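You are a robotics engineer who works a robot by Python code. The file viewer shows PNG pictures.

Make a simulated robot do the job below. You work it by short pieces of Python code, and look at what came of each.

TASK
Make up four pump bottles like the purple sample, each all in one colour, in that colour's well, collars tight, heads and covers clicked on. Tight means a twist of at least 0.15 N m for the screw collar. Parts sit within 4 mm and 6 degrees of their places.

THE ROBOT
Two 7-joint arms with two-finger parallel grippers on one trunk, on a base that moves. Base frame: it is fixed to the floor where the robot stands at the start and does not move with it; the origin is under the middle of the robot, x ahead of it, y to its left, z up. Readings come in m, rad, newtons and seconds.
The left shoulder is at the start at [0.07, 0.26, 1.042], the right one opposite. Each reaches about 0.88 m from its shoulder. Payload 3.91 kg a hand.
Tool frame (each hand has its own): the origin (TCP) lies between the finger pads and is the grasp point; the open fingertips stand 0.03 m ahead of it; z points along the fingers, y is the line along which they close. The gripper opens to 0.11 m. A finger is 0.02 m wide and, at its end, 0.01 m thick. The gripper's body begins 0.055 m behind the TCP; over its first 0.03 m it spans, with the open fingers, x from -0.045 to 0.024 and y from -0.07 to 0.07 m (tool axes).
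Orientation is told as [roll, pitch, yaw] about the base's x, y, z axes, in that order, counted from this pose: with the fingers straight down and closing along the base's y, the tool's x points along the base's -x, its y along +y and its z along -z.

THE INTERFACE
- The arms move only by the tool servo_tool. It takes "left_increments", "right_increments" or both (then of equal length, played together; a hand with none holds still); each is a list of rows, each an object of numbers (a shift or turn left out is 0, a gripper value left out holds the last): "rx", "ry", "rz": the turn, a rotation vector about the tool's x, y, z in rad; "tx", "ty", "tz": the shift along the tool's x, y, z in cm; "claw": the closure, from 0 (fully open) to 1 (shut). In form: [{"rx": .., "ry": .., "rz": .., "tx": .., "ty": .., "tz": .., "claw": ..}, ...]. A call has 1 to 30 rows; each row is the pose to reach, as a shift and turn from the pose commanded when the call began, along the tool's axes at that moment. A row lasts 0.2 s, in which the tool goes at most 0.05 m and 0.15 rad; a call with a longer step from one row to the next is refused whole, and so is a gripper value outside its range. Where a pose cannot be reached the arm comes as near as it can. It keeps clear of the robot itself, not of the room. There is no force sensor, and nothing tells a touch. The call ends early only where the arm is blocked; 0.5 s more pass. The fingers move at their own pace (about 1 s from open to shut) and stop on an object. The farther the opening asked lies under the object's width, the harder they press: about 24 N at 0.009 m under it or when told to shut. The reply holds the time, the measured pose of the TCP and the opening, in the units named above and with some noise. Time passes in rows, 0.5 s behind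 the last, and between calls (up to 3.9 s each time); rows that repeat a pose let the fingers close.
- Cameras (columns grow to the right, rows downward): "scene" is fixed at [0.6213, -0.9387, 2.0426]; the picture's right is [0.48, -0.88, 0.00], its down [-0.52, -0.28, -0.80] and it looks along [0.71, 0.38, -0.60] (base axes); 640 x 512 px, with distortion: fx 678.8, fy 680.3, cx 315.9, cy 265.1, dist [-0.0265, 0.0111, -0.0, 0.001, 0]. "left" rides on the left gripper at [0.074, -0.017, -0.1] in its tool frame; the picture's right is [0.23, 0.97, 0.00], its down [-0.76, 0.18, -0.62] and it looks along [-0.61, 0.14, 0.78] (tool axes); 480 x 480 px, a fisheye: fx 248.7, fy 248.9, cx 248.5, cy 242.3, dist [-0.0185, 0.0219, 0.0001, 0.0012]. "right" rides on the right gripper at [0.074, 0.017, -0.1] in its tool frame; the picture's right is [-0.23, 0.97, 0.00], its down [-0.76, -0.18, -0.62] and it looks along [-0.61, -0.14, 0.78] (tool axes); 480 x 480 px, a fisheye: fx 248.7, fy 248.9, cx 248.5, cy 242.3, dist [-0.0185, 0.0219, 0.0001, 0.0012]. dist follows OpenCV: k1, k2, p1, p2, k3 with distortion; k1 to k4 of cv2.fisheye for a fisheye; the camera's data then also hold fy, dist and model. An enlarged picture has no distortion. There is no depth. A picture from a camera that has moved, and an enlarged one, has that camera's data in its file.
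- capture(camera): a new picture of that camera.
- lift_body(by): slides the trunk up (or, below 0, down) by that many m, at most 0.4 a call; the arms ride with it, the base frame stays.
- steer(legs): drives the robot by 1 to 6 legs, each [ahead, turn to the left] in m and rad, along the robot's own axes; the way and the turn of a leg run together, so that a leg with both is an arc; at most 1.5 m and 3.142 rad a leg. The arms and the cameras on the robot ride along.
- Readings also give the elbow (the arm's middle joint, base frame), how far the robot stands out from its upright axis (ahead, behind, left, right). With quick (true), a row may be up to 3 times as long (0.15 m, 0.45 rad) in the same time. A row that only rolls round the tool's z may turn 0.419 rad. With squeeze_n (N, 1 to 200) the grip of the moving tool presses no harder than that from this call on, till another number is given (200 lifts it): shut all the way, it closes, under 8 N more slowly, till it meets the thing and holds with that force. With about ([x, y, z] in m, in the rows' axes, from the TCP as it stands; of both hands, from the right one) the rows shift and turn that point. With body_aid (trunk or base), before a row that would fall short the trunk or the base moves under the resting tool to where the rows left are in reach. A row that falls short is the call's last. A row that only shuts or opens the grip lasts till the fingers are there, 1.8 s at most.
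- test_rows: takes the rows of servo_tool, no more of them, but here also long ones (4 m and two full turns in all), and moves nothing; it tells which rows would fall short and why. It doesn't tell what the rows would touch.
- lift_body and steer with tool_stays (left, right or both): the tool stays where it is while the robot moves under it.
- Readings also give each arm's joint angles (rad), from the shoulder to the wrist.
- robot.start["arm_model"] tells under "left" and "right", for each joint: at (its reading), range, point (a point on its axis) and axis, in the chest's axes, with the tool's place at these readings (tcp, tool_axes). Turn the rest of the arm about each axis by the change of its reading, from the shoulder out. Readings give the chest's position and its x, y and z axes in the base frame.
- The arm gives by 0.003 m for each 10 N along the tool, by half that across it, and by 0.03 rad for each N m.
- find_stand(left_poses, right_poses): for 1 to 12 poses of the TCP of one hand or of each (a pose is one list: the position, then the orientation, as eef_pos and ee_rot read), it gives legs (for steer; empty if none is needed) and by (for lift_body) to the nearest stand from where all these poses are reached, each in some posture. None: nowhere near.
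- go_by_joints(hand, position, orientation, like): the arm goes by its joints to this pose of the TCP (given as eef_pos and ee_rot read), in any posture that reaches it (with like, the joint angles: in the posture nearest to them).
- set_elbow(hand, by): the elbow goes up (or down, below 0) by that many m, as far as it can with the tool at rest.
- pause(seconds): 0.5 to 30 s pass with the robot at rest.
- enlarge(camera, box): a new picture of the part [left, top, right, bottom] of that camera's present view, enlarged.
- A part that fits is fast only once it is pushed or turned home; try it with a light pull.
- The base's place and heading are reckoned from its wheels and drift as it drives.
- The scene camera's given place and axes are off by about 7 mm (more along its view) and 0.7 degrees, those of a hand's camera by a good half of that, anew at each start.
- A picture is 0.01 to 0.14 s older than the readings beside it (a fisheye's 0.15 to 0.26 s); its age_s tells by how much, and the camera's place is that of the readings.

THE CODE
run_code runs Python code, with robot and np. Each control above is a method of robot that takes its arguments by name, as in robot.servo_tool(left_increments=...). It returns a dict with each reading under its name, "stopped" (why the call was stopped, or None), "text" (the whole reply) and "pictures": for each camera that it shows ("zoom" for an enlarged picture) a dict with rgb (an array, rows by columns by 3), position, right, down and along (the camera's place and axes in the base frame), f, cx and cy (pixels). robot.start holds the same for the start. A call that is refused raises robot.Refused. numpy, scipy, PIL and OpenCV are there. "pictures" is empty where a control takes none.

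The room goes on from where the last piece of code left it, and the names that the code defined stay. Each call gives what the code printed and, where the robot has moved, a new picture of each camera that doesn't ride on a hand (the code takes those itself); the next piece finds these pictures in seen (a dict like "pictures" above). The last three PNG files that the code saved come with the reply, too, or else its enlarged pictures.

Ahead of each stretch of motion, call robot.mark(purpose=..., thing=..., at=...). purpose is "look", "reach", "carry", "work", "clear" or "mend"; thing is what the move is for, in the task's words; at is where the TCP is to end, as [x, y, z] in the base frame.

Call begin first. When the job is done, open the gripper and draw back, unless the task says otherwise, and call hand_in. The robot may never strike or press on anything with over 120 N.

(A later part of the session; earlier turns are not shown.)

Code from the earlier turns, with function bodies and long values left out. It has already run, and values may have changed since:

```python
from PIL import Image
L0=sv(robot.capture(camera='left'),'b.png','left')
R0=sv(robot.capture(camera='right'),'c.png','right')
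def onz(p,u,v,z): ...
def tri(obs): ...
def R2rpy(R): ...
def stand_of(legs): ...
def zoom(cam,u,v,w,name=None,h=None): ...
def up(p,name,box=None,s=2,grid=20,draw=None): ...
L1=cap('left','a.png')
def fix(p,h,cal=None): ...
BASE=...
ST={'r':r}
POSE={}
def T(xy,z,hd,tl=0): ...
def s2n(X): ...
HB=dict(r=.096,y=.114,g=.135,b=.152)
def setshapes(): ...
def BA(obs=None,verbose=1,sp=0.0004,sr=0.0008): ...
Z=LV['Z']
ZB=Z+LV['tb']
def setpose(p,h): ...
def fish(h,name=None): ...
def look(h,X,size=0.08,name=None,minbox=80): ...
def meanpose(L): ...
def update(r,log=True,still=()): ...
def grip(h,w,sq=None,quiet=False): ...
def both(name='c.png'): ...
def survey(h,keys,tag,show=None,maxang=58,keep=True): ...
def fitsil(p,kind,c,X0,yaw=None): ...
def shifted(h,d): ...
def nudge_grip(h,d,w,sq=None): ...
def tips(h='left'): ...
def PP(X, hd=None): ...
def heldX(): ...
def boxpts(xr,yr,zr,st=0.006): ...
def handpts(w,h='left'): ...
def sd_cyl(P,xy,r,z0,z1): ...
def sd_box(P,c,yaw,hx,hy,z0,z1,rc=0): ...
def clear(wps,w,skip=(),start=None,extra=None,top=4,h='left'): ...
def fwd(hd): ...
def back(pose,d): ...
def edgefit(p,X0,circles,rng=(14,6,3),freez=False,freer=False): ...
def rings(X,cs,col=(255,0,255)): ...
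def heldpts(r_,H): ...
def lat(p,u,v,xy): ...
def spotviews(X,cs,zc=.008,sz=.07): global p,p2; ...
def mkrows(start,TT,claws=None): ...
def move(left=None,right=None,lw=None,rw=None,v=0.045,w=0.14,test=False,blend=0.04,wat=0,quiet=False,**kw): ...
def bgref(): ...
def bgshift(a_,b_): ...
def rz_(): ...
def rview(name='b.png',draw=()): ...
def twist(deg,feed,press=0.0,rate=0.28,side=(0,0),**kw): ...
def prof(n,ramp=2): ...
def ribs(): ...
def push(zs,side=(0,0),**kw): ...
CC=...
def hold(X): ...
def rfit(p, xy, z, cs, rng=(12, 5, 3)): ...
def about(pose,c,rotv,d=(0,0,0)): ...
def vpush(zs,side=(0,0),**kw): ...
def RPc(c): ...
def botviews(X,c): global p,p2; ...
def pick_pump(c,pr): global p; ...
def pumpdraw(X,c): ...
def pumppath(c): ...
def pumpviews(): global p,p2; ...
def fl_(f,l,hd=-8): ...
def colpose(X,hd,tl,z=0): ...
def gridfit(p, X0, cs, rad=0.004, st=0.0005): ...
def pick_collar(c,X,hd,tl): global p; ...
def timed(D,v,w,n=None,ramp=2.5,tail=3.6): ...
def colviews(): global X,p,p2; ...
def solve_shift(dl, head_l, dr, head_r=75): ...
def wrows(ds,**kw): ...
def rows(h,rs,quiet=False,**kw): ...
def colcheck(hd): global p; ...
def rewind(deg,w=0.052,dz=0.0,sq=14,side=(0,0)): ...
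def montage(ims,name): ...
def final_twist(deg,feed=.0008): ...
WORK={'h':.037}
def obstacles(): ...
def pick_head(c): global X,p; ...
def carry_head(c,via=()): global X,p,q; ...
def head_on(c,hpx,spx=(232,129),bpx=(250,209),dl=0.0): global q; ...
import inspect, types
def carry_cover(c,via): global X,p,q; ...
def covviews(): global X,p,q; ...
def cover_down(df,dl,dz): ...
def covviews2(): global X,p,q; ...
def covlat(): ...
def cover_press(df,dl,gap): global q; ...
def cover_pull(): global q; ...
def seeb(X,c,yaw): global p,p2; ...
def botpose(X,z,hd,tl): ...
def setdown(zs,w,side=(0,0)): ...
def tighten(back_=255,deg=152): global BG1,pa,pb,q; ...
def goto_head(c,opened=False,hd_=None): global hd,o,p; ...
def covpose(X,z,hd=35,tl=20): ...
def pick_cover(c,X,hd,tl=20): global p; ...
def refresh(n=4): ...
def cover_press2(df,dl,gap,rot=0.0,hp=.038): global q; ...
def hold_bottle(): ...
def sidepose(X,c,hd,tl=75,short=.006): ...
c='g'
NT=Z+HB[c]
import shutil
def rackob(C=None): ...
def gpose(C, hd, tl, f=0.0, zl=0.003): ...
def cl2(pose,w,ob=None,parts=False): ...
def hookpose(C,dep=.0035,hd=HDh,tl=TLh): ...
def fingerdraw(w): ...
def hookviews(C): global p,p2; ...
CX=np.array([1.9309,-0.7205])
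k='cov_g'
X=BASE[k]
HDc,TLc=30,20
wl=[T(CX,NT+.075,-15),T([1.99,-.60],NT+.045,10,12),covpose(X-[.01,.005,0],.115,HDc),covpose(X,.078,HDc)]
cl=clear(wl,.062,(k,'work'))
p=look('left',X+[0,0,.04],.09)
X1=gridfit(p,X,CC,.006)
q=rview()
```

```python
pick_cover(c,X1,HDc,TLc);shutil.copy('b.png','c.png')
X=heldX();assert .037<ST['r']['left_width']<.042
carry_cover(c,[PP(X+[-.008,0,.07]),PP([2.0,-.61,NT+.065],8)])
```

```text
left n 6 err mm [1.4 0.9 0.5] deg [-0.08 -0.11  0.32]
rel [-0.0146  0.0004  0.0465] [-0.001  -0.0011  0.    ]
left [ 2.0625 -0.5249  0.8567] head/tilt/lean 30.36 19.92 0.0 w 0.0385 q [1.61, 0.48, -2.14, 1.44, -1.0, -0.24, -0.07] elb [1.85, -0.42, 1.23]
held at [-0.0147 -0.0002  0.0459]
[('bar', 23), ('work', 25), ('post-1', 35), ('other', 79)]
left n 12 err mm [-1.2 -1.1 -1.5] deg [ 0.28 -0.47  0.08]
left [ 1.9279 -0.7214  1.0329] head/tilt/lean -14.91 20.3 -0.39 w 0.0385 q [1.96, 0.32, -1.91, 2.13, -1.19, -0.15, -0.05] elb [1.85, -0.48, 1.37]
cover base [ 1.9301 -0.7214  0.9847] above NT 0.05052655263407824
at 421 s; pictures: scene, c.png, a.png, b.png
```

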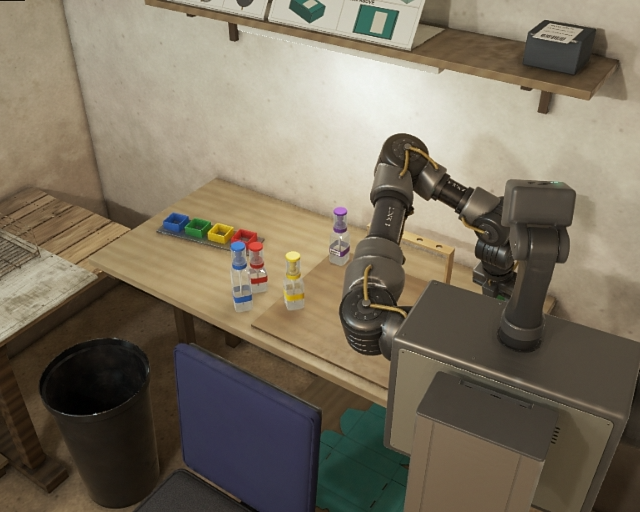

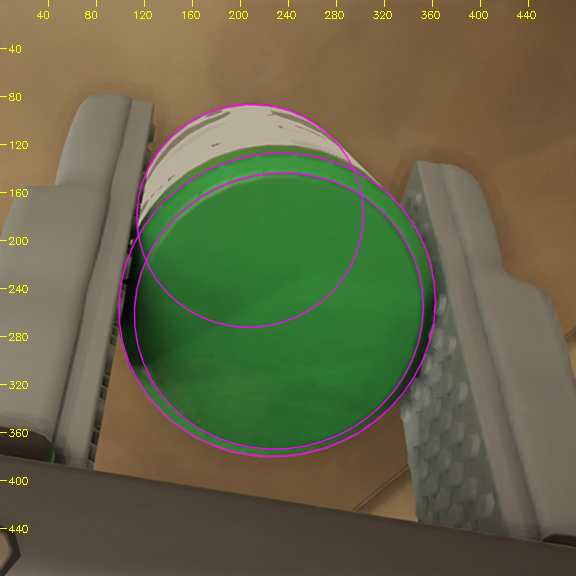

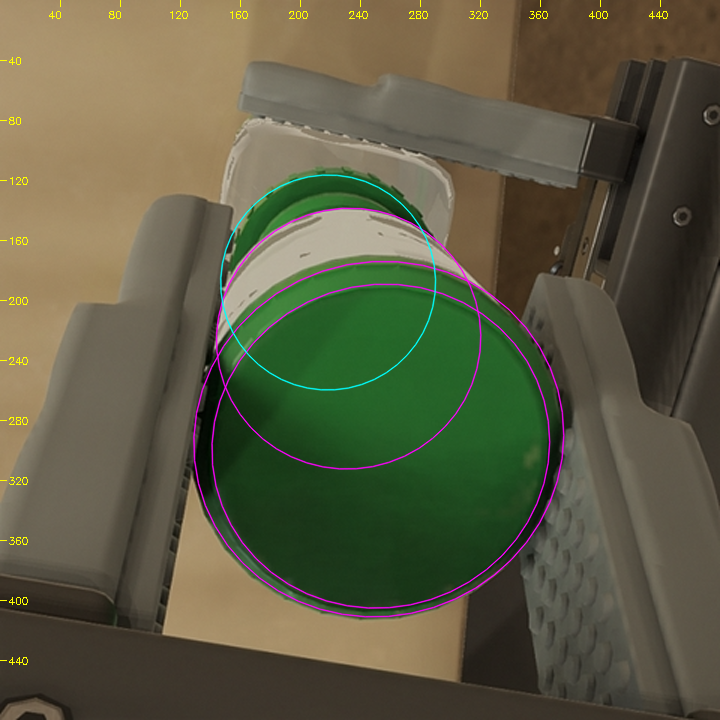

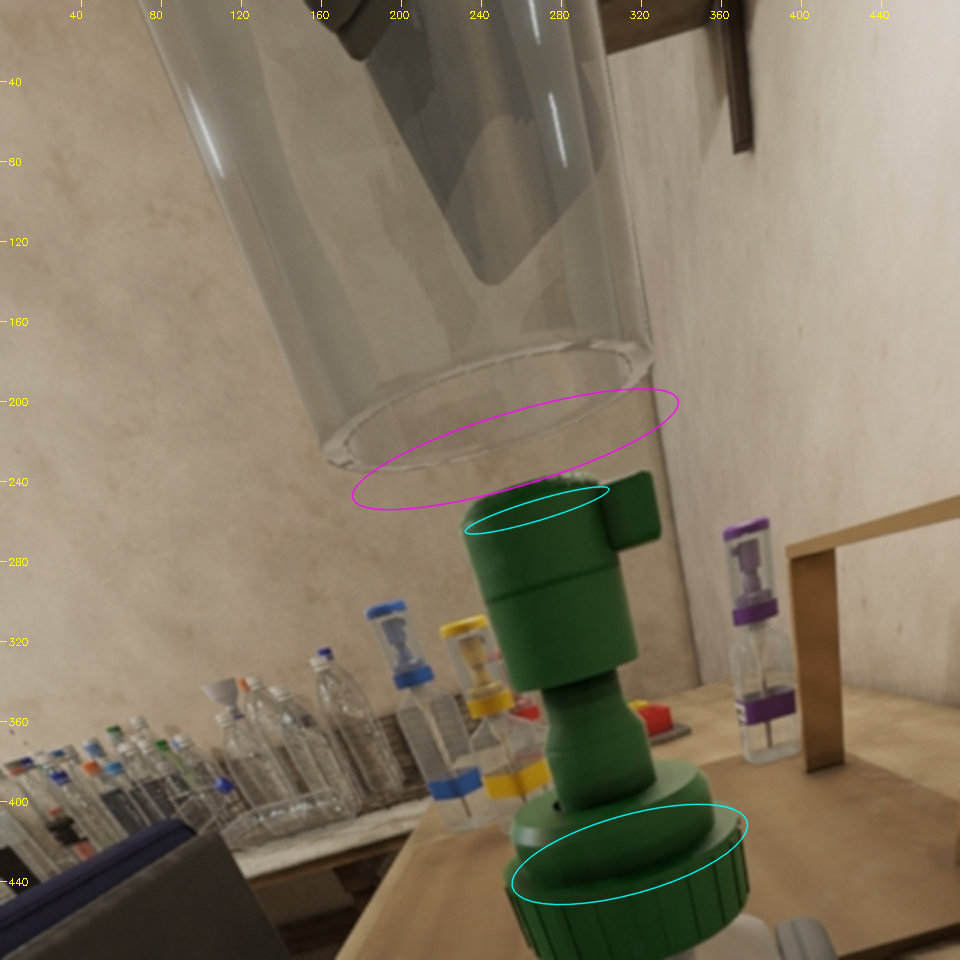

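```python
for nm,pts in dict(rim=[(160,227),(326,176)],covtop=[(68,0),(300,0)],head=[(230,261),(325,236),(330,267)],headb=[(256,341),(318,326)],col=[(252,440),(371,408)]).items():
    a_=[lat(q,*u,CX) for u in pts];print(nm,a_,'mid %.2f w %.2f'%((a_[0][0]+a_[1][0])/2,a_[1][0]-a_[0][0]))
pl=look('left',[*CX,NT+.01],.07);cs=[(.0203,.002,-15,70)]
Xc=gridfit(pl,np.r_[CX+[0,-.001],NT],cs,.002);Xv=gridfit(p,X,CC,.003);print(Xc,Xv,'collar-cover in hd -15: fwd, left',(Xc-Xv)[:2]@fwd(-15),(Xc-Xv)[:2]@fwd(75))
up(pl,'a.png',s=2,grid=40,draw=rings(Xc,cs,(0,255,255))+rings(Xv,CC+[(.0199,0)]))
```

```text
rim [(-22.3, 0.9888), (17.4, 0.9892)] mid -2.45 w 39.70
covtop [(-22.0, 1.017), (17.8, 1.0109)] mid -2.10 w 39.80
head [(-9.6, 0.9806), (14.8, 0.9799), (14.7, 0.974)] mid 2.60 w 24.40
headb [(-9.6, 0.9632), (8.5, 0.9625)] mid -0.55 w 18.10
col [(-21.0, 0.9379), (19.8, 0.9373)] mid -0.60 w 40.80
[ 1.9319 -0.7214  0.9342] [ 1.9298 -0.7211  0.9847] collar-cover in hd -15: fwd, left 0.0021379665266267867 0.00022048872821871178
at 421 s; pictures: a.png
```

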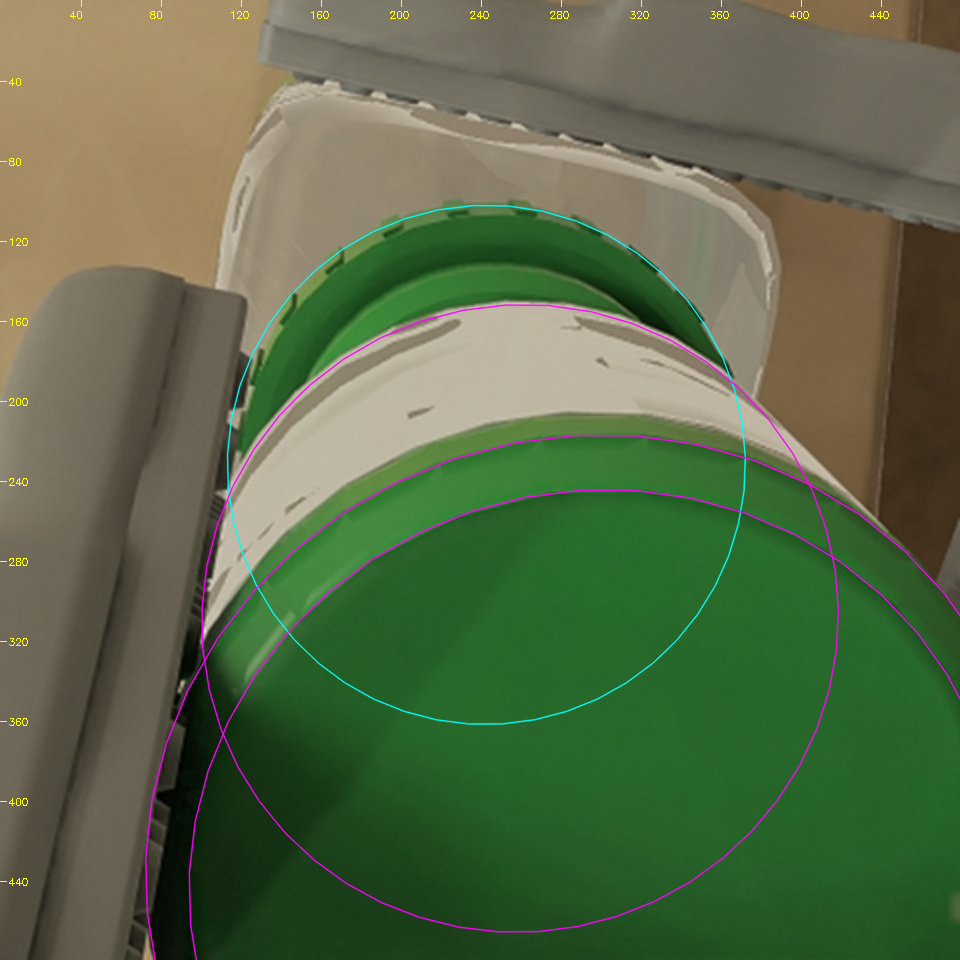

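```python
cover_down(2.5,0,.0395)
q=look('right',[*CX,NT+.012],.05);up(q,'b.png',s=2,grid=40,draw=rings([*CX,NT],[(.0204,.003)],(0,255,255)))
```

```text
left [ 1.9292 -0.7215  0.9928] head/tilt/lean -14.85 20.33 -0.42 w 0.0385 q [1.87, 0.31, -1.94, 2.11, -1.17, -0.24, -0.07] elb [1.86, -0.48, 1.33]
right [ 1.9284 -0.727   0.8939] head/tilt/lean 74.75 90.32 0.1 w 0.0494 q [0.78, 0.33, -1.53, 1.55, 0.15, 0.17, -2.31] elb [1.76, -1.18, 0.97]
cover base [ 1.9315 -0.7215  0.9446] above NT 0.010404638572530267
at 423 s; pictures: scene, a.png, b.png
```

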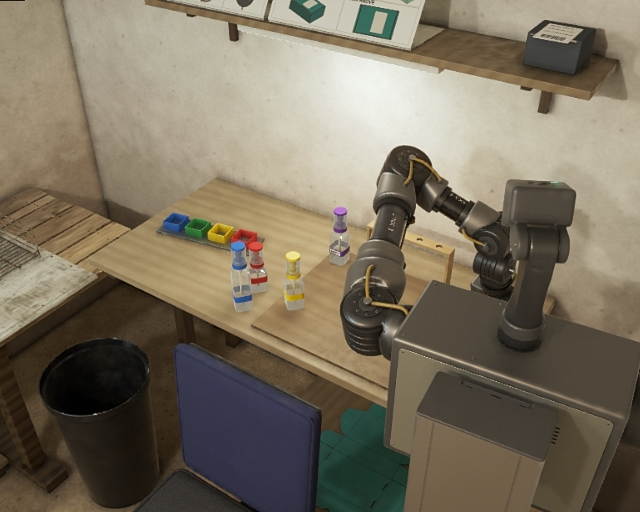

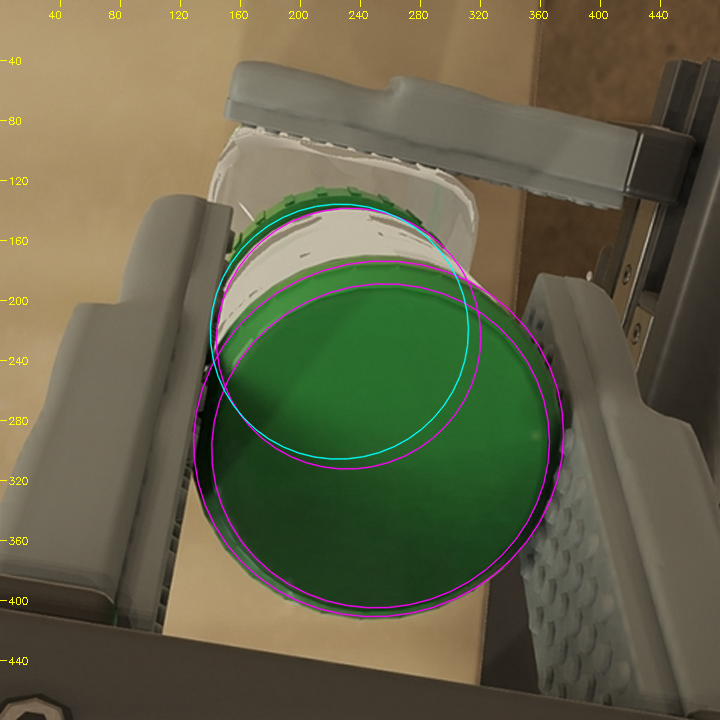

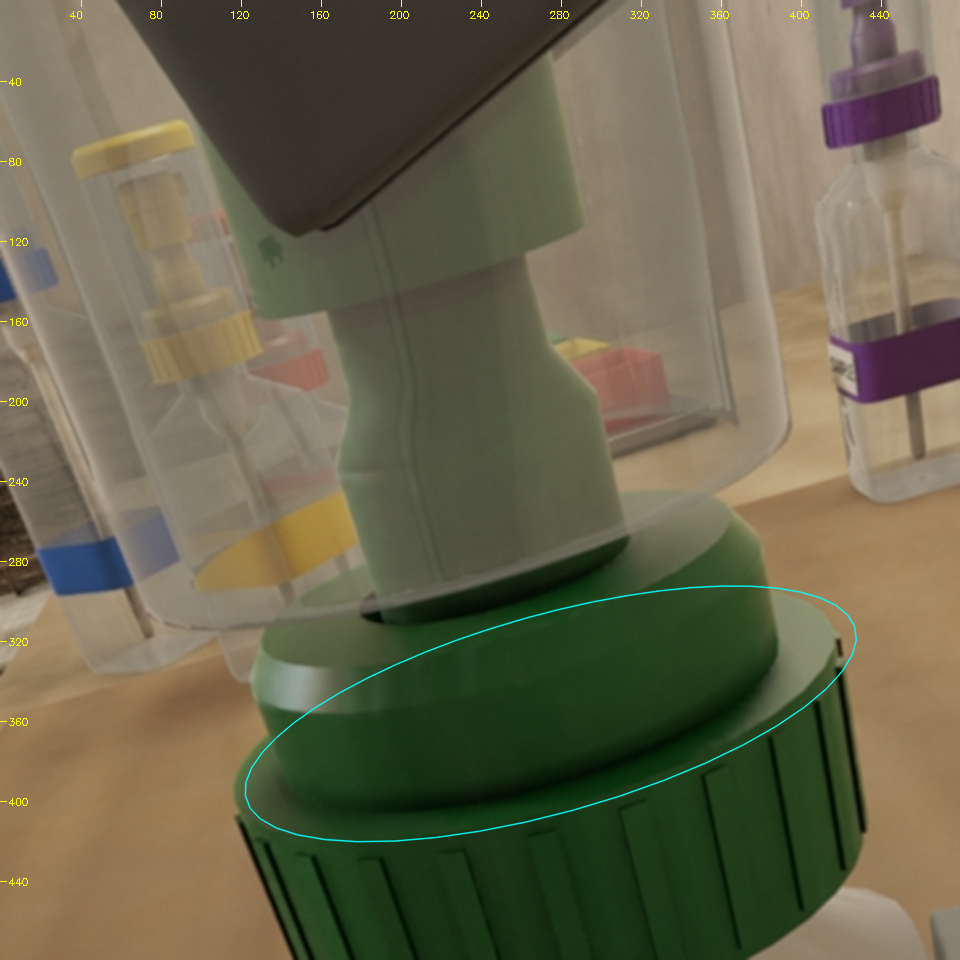

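```python
for nm,pts in dict(rim=[(71,301),(395,210)],covtop=[(0,127),(358,0)],col=[(117,397),(419,319)]).items():
    a_=[lat(q,*u,CX) for u in pts];print(nm,a_,'mid %.2f w %.2f'%((a_[0][0]+a_[1][0])/2,a_[1][0]-a_[0][0]))
pl=look('left',[*CX,NT+.005],.06);up(pl,'a.png',s=2,grid=40,draw=rings(heldX(),[(.0199,0)])+rings([*heldX()[:2],NT+.0015],[(.0212,0)],(0,255,255)))
```

```text
rim [(-21.7, 0.9501), (18.4, 0.9498)] mid -1.65 w 40.10
covtop [(-21.7, 0.9678), (18.0, 0.9695)] mid -1.85 w 39.70
col [(-20.9, 0.9379), (19.3, 0.937)] mid -0.80 w 40.20
at 423 s; pictures: a.png
```

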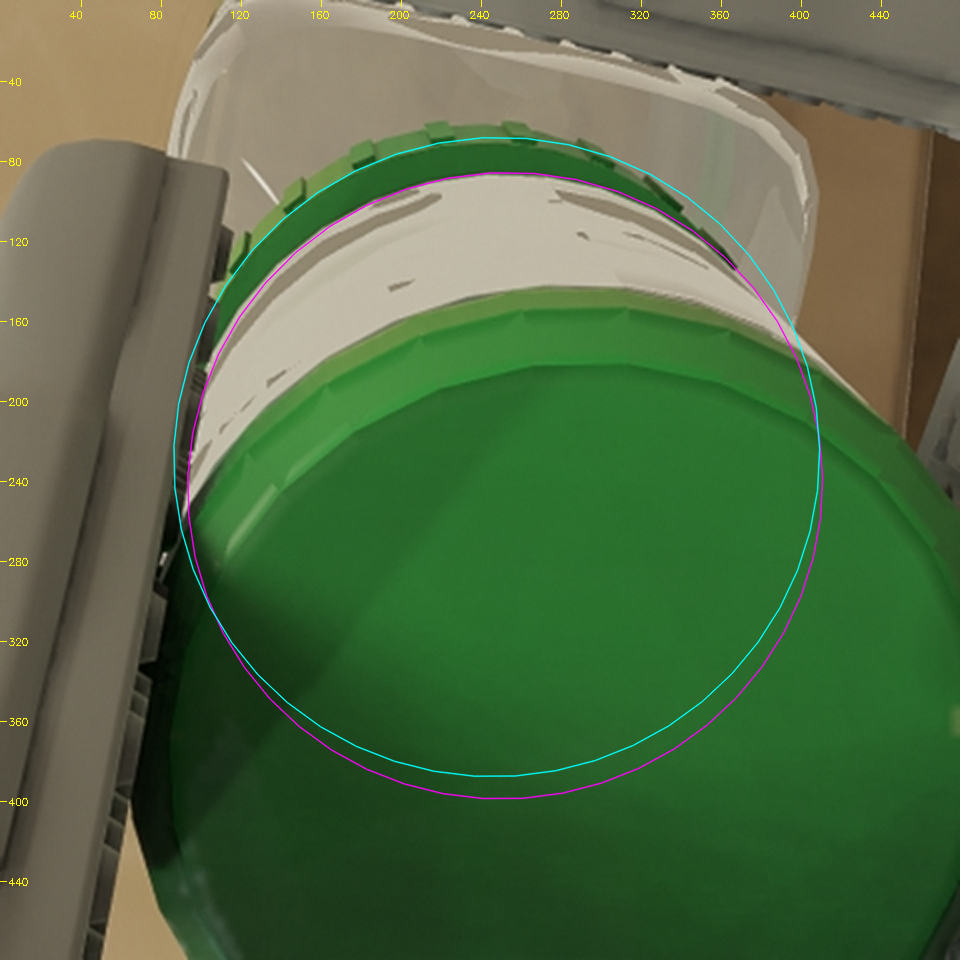

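```python
cover_press2(.8,1.0,.0125,0)
```

```text
left [ 1.9287 -0.7213  0.9838] head/tilt/lean -14.97 20.28 -0.3 w 0.0385 q [1.85, 0.31, -1.95, 2.1, -1.16, -0.27, -0.08] elb [1.86, -0.48, 1.32]
right [ 1.9277 -0.7265  0.8948] head/tilt/lean 74.76 90.22 0.09 w 0.0494 q [0.78, 0.33, -1.53, 1.54, 0.15, 0.17, -2.31] elb [1.77, -1.19, 0.98]
went down 0.009019246527333658 of 0.0125
at 425 s; pictures: scene, b.png, a.png
```

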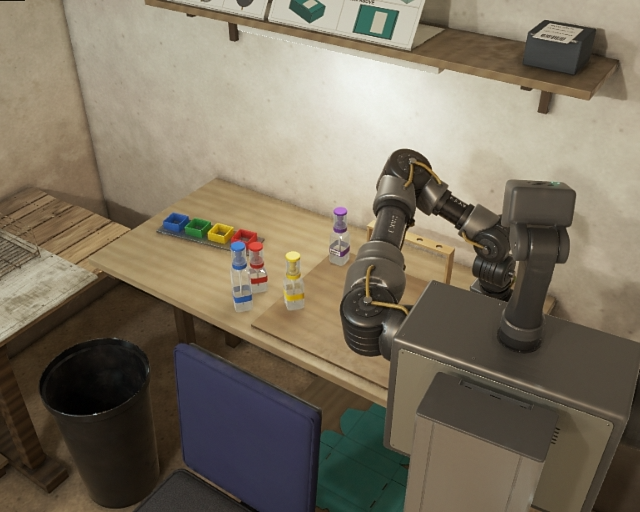

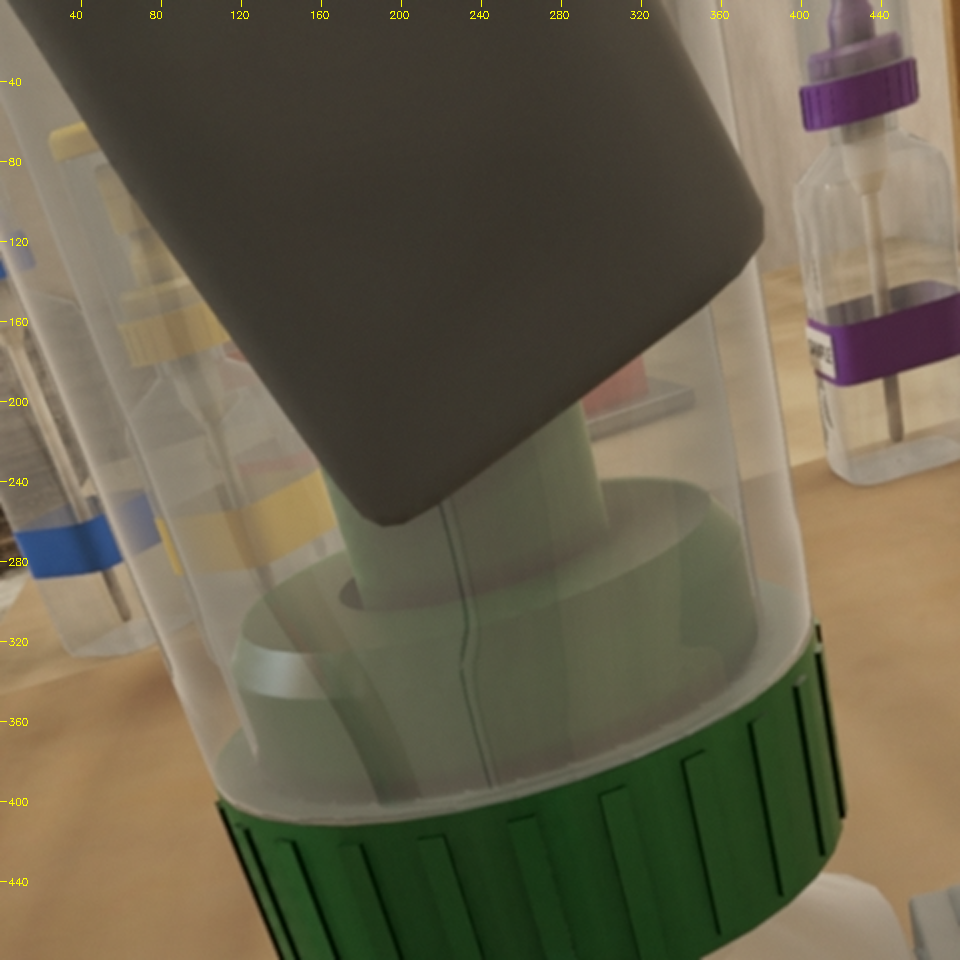

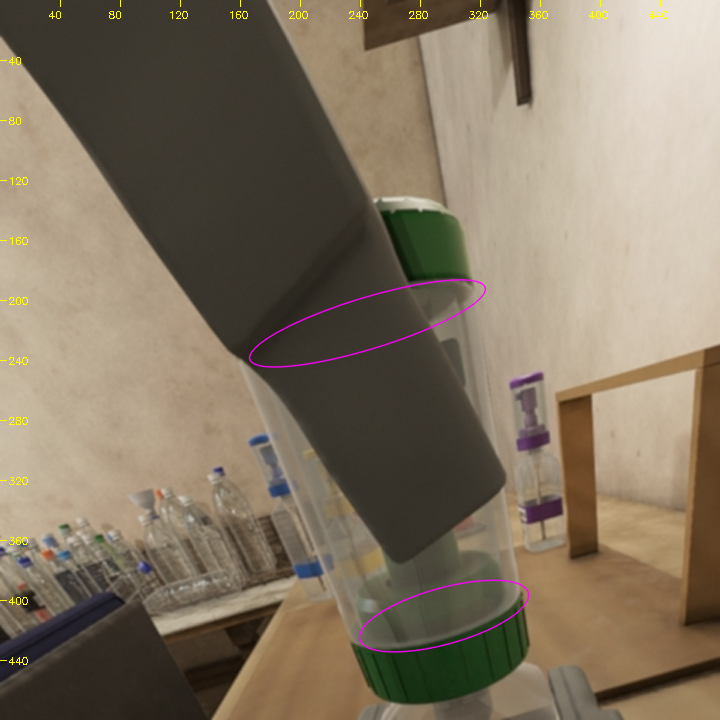

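```python
robot.mark(purpose='work',thing='green cover',at=list(POSE['left'][0]+[0,0,.003]))
a_=rz_()['rgb'];z1=POSE['left'][0][2];zr=POSE['right'][0][2];BG=bgref()
vpush([-.004,-.008,-.011]);print('left up',POSE['left'][0][2]-z1,'right up',POSE['right'][0][2]-zr,bgshift(BG,bgref()))
q=rz_();montage([a_,q['rgb']],'b.png')
print({k_:v_ for k_,v_ in ST['r'].items() if k_ not in('pictures','text')})
```

```text
left [ 1.9293 -0.7209  0.987 ] head/tilt/lean -14.84 20.24 -0.44 w 0.0385 q [1.86, 0.31, -1.95, 2.1, -1.17, -0.26, -0.08] elb [1.86, -0.49, 1.32]
right [ 1.9287 -0.7266  0.8972] head/tilt/lean 74.84 90.33 0.14 w 0.0494 q [0.79, 0.33, -1.53, 1.55, 0.15, 0.16, -2.31] elb [1.76, -1.19, 0.98]
left up 0.003208347814147583 right up 0.002393951248525261 yaw mrad -0.0 pitch 8.9 match 1.00
{'stopped': None, 't': 426.2, 'left_eef_pos': [1.9286, -0.7213, 0.9876], 'left_ee_rot': [-0.009, 0.354, 2.879], 'left_width': 0.0385, 'left_joint angles': [1.857, 0.311, -1.948, 2.105, -1.169, -0.26, -0.077], 'left_elbow': [1.8604, -0.4859, 1.3241], 'right_eef_pos': [1.9288, -0.7268, 0.8971], 'right_ee_rot': [2.837, 1.564, 1.002], 'right_width': 0.0494, 'right_joint angles': [0.787, 0.333, -1.527, 1.552, 0.15, 0.164, -2.309], 'right_elbow': [1.764, -1.1881, 0.9762], "left joints allow a turn about the tool's z of": [2.967, -3.142], 'trunk travel left (down, up)': [-0.743, 0.197], 'robot x, y, heading': [1.4359, -0.834, -0.001], 'stands out': [0.553, 0.284, 0.42, 0.42], 'chest position': [1.4348, -0.8334, 1.2326], 'chest axes': [[1.0, 0.0019, -0.0003], [-0.0019, 1.0, -0.0001], [0.0003, 0.0001, 1.0]]}
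at 426 s; pictures: scene, b.png
```

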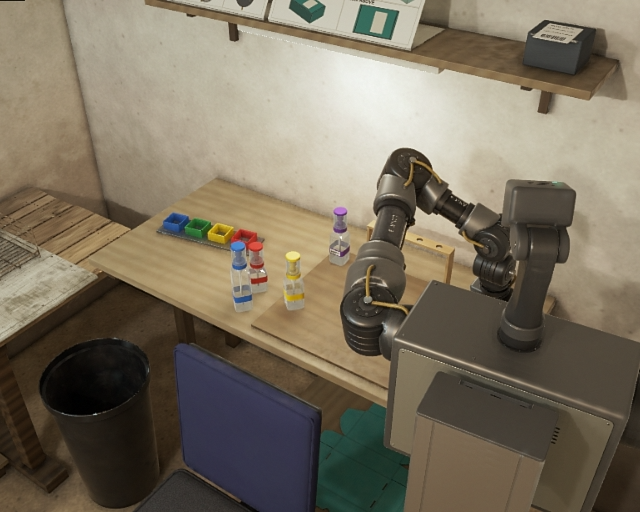

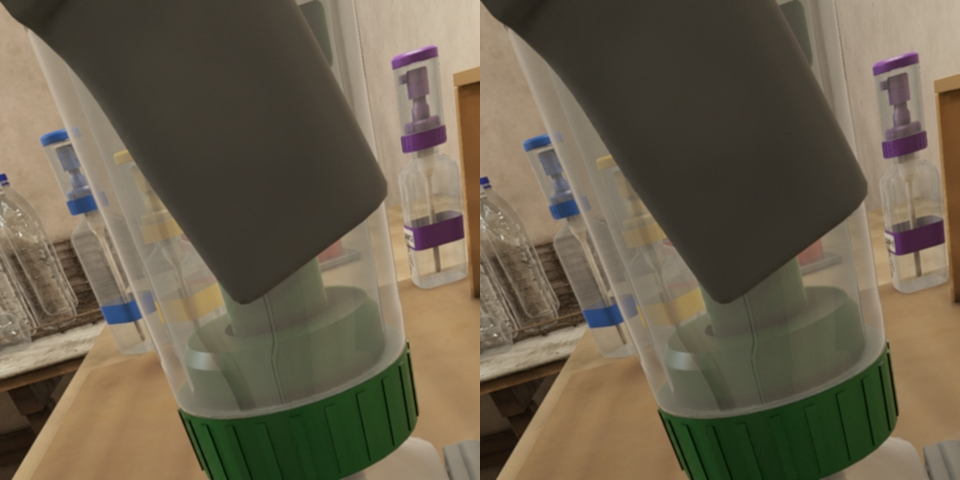

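```python
print({k_:v_ for k_,v_ in robot.start.items() if k_ not in('pictures','text','arm_model')})
S=robot.capture(camera='scene')['pictures']['scene'];up(S,'a.png',box=[0,170,330,512],s=3,grid=20)
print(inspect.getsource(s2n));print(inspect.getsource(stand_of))
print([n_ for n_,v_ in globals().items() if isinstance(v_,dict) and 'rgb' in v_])
import os;print(sorted(os.listdir('.'))[:80])
fish('left');fish('right');both()
```

```text
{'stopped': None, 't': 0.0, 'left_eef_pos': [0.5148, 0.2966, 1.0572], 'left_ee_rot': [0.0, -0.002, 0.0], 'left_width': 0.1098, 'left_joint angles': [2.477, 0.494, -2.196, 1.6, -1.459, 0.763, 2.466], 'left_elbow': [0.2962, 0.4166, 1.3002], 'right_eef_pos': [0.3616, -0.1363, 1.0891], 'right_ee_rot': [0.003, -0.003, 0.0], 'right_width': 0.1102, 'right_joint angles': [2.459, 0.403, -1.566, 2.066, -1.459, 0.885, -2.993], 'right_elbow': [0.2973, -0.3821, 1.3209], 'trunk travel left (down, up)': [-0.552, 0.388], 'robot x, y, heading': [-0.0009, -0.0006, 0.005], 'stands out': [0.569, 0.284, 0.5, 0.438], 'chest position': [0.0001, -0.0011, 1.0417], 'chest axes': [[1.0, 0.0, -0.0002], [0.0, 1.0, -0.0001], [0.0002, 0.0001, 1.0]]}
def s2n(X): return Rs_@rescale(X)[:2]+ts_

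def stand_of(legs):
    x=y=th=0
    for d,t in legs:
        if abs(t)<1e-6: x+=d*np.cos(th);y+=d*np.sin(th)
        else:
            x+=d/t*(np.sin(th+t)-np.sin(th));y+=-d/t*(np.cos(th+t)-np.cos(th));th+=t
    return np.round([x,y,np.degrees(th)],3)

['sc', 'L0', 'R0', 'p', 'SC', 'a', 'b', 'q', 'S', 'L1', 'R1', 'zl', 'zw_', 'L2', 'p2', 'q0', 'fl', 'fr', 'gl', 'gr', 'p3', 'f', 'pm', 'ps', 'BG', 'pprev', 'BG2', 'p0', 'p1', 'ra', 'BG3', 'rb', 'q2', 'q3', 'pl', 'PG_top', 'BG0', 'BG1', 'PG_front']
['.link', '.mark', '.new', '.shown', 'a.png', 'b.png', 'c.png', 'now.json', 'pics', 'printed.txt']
at 426 s; pictures: a.png, c.png
```

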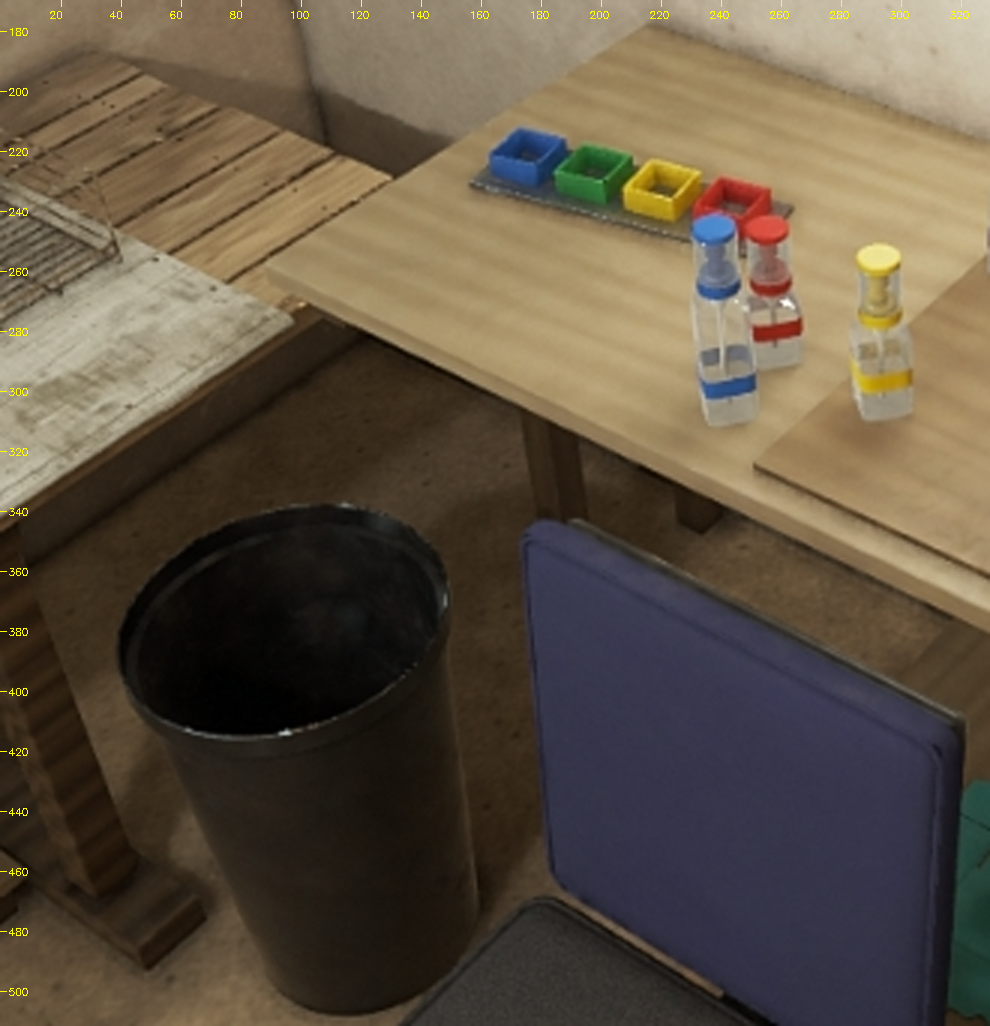

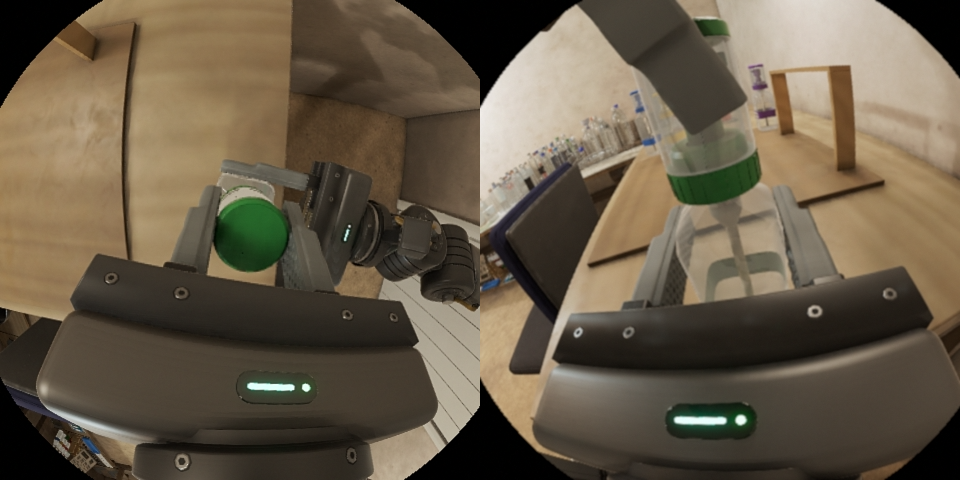

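```python
for z in(.70,.74,.78): print(z,onz(S,97,276,z),onz(S,0,337,z))
print('foot',onz(S,48,491,0),onz(S,67,474,0),onz(S,10,464,0))
print('bin bottom',onz(S,120,507,0))
for nm in('L0','R0','L1','R1','L2'): print(nm,globals()[nm]['position'],globals()[nm]['along'])
a_=up(L0,None,s=2,grid=40);Image.fromarray(a_).save('a.png')
a_=up(L1,None,s=2,grid=40);Image.fromarray(a_).save('b.png')
p2=fix(setpose(zoom('right',75,215,150),'right'),'right');up(p2,'c.png',s=2,grid=40);print(p2['position'])
```

```text
0.7 [1.8201 0.5242 0.7   ] [1.4629 0.569  0.7   ]
0.74 [1.7844 0.4806 0.74  ] [1.4378 0.5241 0.74  ]
0.78 [1.7487 0.437  0.78  ] [1.4128 0.4792 0.78  ]
foot [1.428  0.5686 0.    ] [1.5127 0.5618 0.    ] [1.4438 0.7765 0.    ]
bin bottom [1.5013 0.3034 0.    ]
L0 [0.442  0.2803 1.1595] [ 0.6069  0.143  -0.7817]
R0 [ 0.2885 -0.1195  1.1914] [ 0.6063 -0.1395 -0.7829]
L1 [ 1.4127 -0.5126  1.3492] [ 0.6096  0.1294 -0.7821]
R1 [ 1.2497 -0.908   1.3807] [ 0.6049 -0.1514 -0.7818]
L2 [ 1.9361 -0.6825  1.35  ] [ 0.6213 -0.0281 -0.783 ]
[ 1.9182 -0.8242  0.9723]
at 426 s; pictures: a.png, b.png, c.png
```

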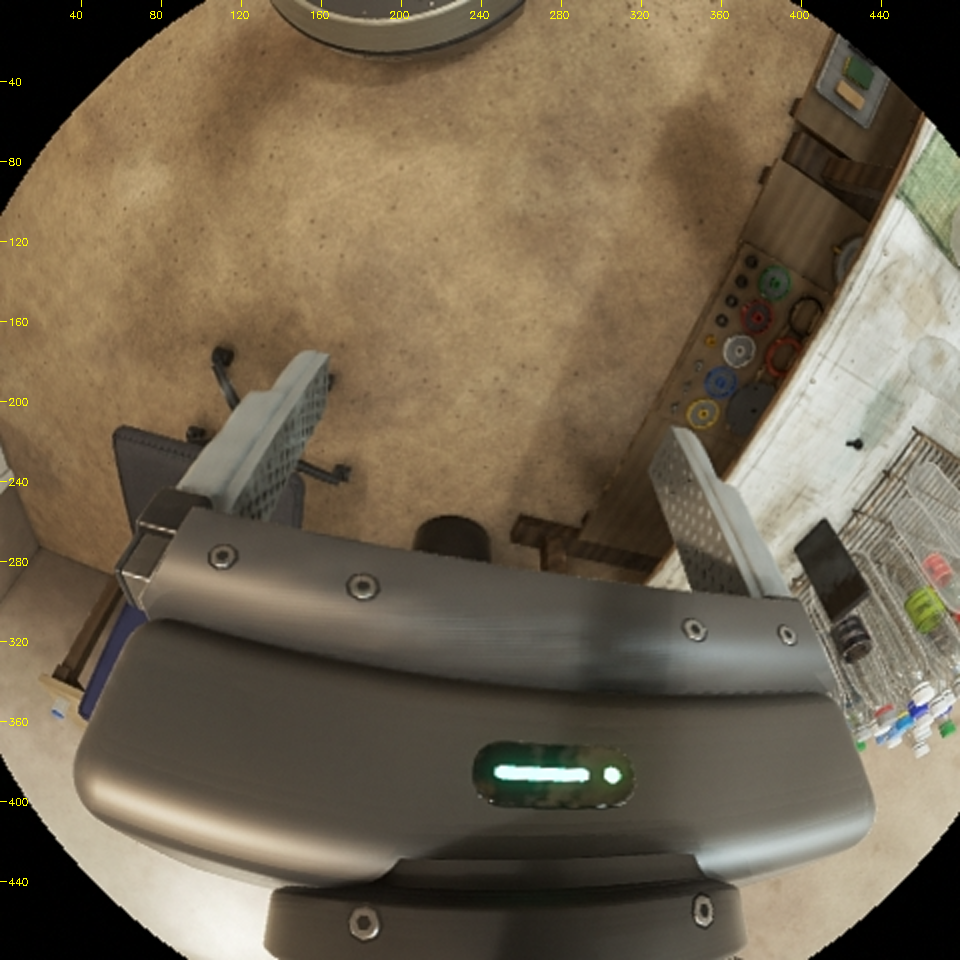

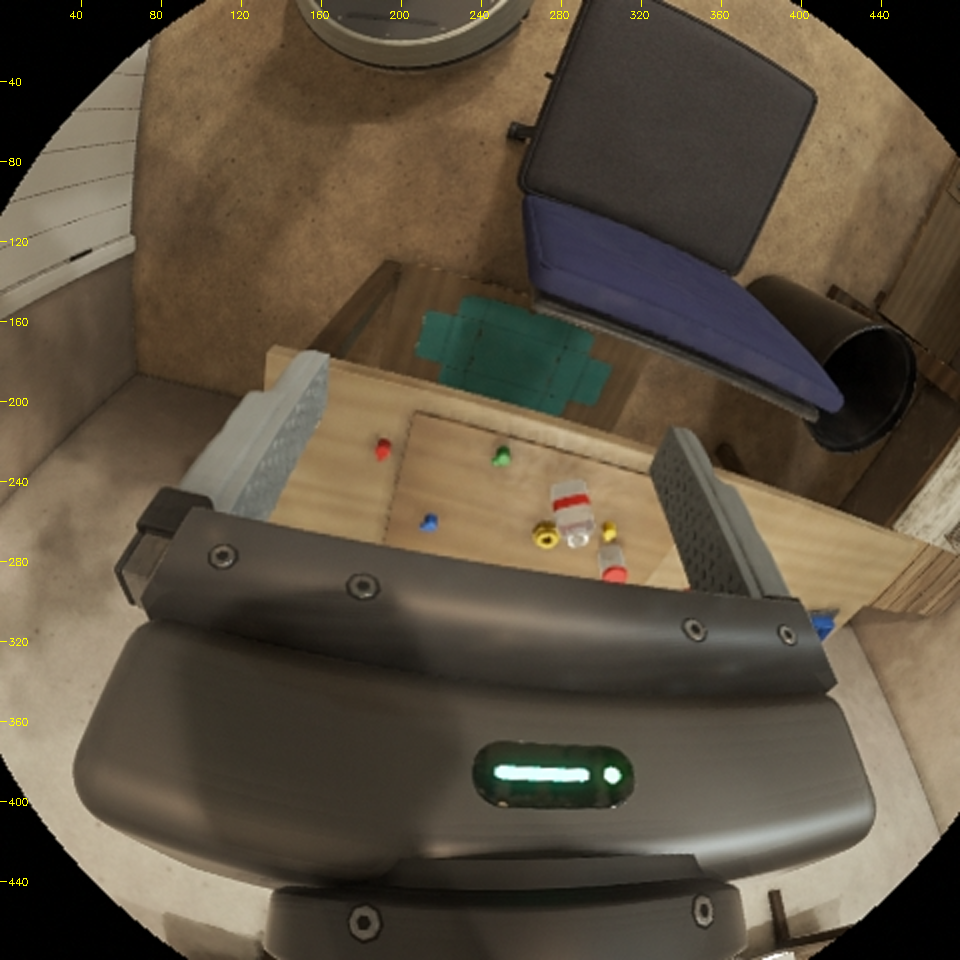

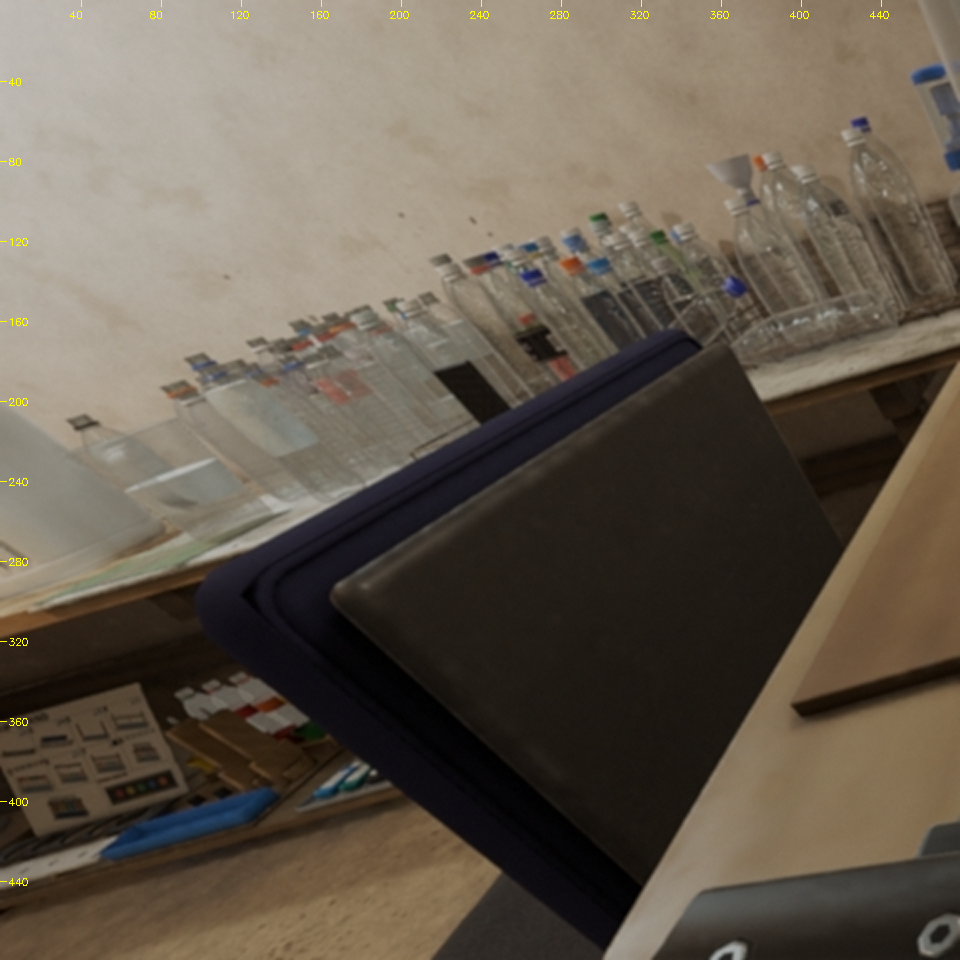

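```python
for z in(.70,.74,.78): print('edge',z,[onz(L0,u,v,z)[:2].round(3).tolist() for u,v in[(322,293),(365,235),(420,145),(462,57)]])
for z in(.05,.12,.2): print('shelf',z,[onz(L0,u,v,z)[:2].round(3).tolist() for u,v in[(290,258),(372,120),(416,15)]])
print('foot',[onz(L0,u,v,0)[:2].round(3).tolist() for u,v in[(259,257),(255,270)]])
print('wheels',[onz(L0,u,v,.03)[:2].round(3).tolist() for u,v in[(111,178),(172,236),(166,190),(98,216)]])
print('bin',[onz(L0,u,v,0)[:2].round(3).tolist() for u,v in[(226,258),(207,275),(245,277)]])
print('backrest top left',tri([(S,177,345),(L1,421,200),(p2,345,168)]),'top right',tri([(S,318,410),(L1,266,146),(p2,108,290)]))
for z in(.48,.52): print('seat',z,[onz(L1,u,v,z)[:2].round(3).tolist() for u,v in[(408,48),(368,137),(260,93)]],onz(L0,57,214,z)[:2],onz(L0,151,238,z)[:2])
print('bin rim',[onz(S,u,v,.5)[:2].round(3).tolist() for u,v in[(40,385),(90,418),(150,365),(105,337)]])
pp=[np.r_[g_[0],R2rpy(g_[1])].tolist() for g_ in [covpose(np.array([2.096,.296,Z+.006+HB['g']+.003]),.02,5.7,20),covpose(np.array([2.096,.296,Z+.05+HB['g']+.003]),.02,5.7,20),sidepose([2.112,.127,Z+.006],'r',5.7,70),sidepose([2.088,.38,Z+.006],'b',5.7,70),sidepose([1.915,-.168,ZB],'y',-45,70),sidepose([1.85,-.036,Z],'b',-45,70)]]
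print(robot.find_stand(left_poses=pp)['text'])
```

```text
edge 0.7 [[0.937, 0.622], [0.71, 0.643], [0.451, 0.665], [0.221, 0.683]]
edge 0.74 [[0.894, 0.592], [0.687, 0.611], [0.45, 0.632], [0.241, 0.648]]
edge 0.78 [[0.851, 0.563], [0.663, 0.58], [0.45, 0.598], [0.26, 0.613]]
shelf 0.05 [[1.365, 0.757], [0.459, 0.88], [-0.129, 0.916]]
shelf 0.12 [[1.307, 0.727], [0.458, 0.842], [-0.093, 0.876]]
shelf 0.2 [[1.24, 0.692], [0.457, 0.799], [-0.052, 0.83]]
foot [[1.442, 0.583], [1.559, 0.587]]
wheels [[1.055, -0.338], [1.375, 0.038], [1.077, -0.012], [1.328, -0.455]]
bin [[1.498, 0.383], [1.682, 0.283], [1.64, 0.538]]
backrest top left (array([ 1.5571, -0.0332,  0.8767]), [0.0107, 0.0014, 0.0117]) top right (array([ 1.5291, -0.4533,  0.8917]), [0.0109, 0.0073, 0.0056])
seat 0.48 [[1.114, 0.001], [1.504, -0.035], [1.465, -0.462]] [ 1.0025 -0.3711] [1.0307 0.0543]
seat 0.52 [[1.128, -0.022], [1.5, -0.057], [1.462, -0.465]] [ 0.9695 -0.3327] [0.996  0.0676]
bin rim [[1.496, 0.508], [1.472, 0.278], [1.728, 0.264], [1.758, 0.482]]
legs: [[0.0, -1.311], [-1.1643, 0.0], [0.0, -0.26]]
by: -0.1
at 426 s; pictures: scene
```

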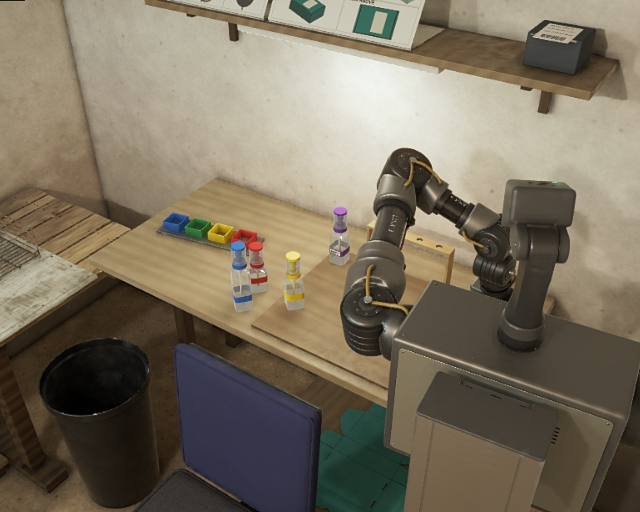

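```python
up(S,'a.png',box=[360,160,640,512],s=3,grid=20)
up(L0,'b.png',box=[60,150,200,280],s=6,grid=20)
up(R0,'c.png',s=2,grid=40)
```

```text
at 426 s; pictures: a.png, b.png, c.png
```

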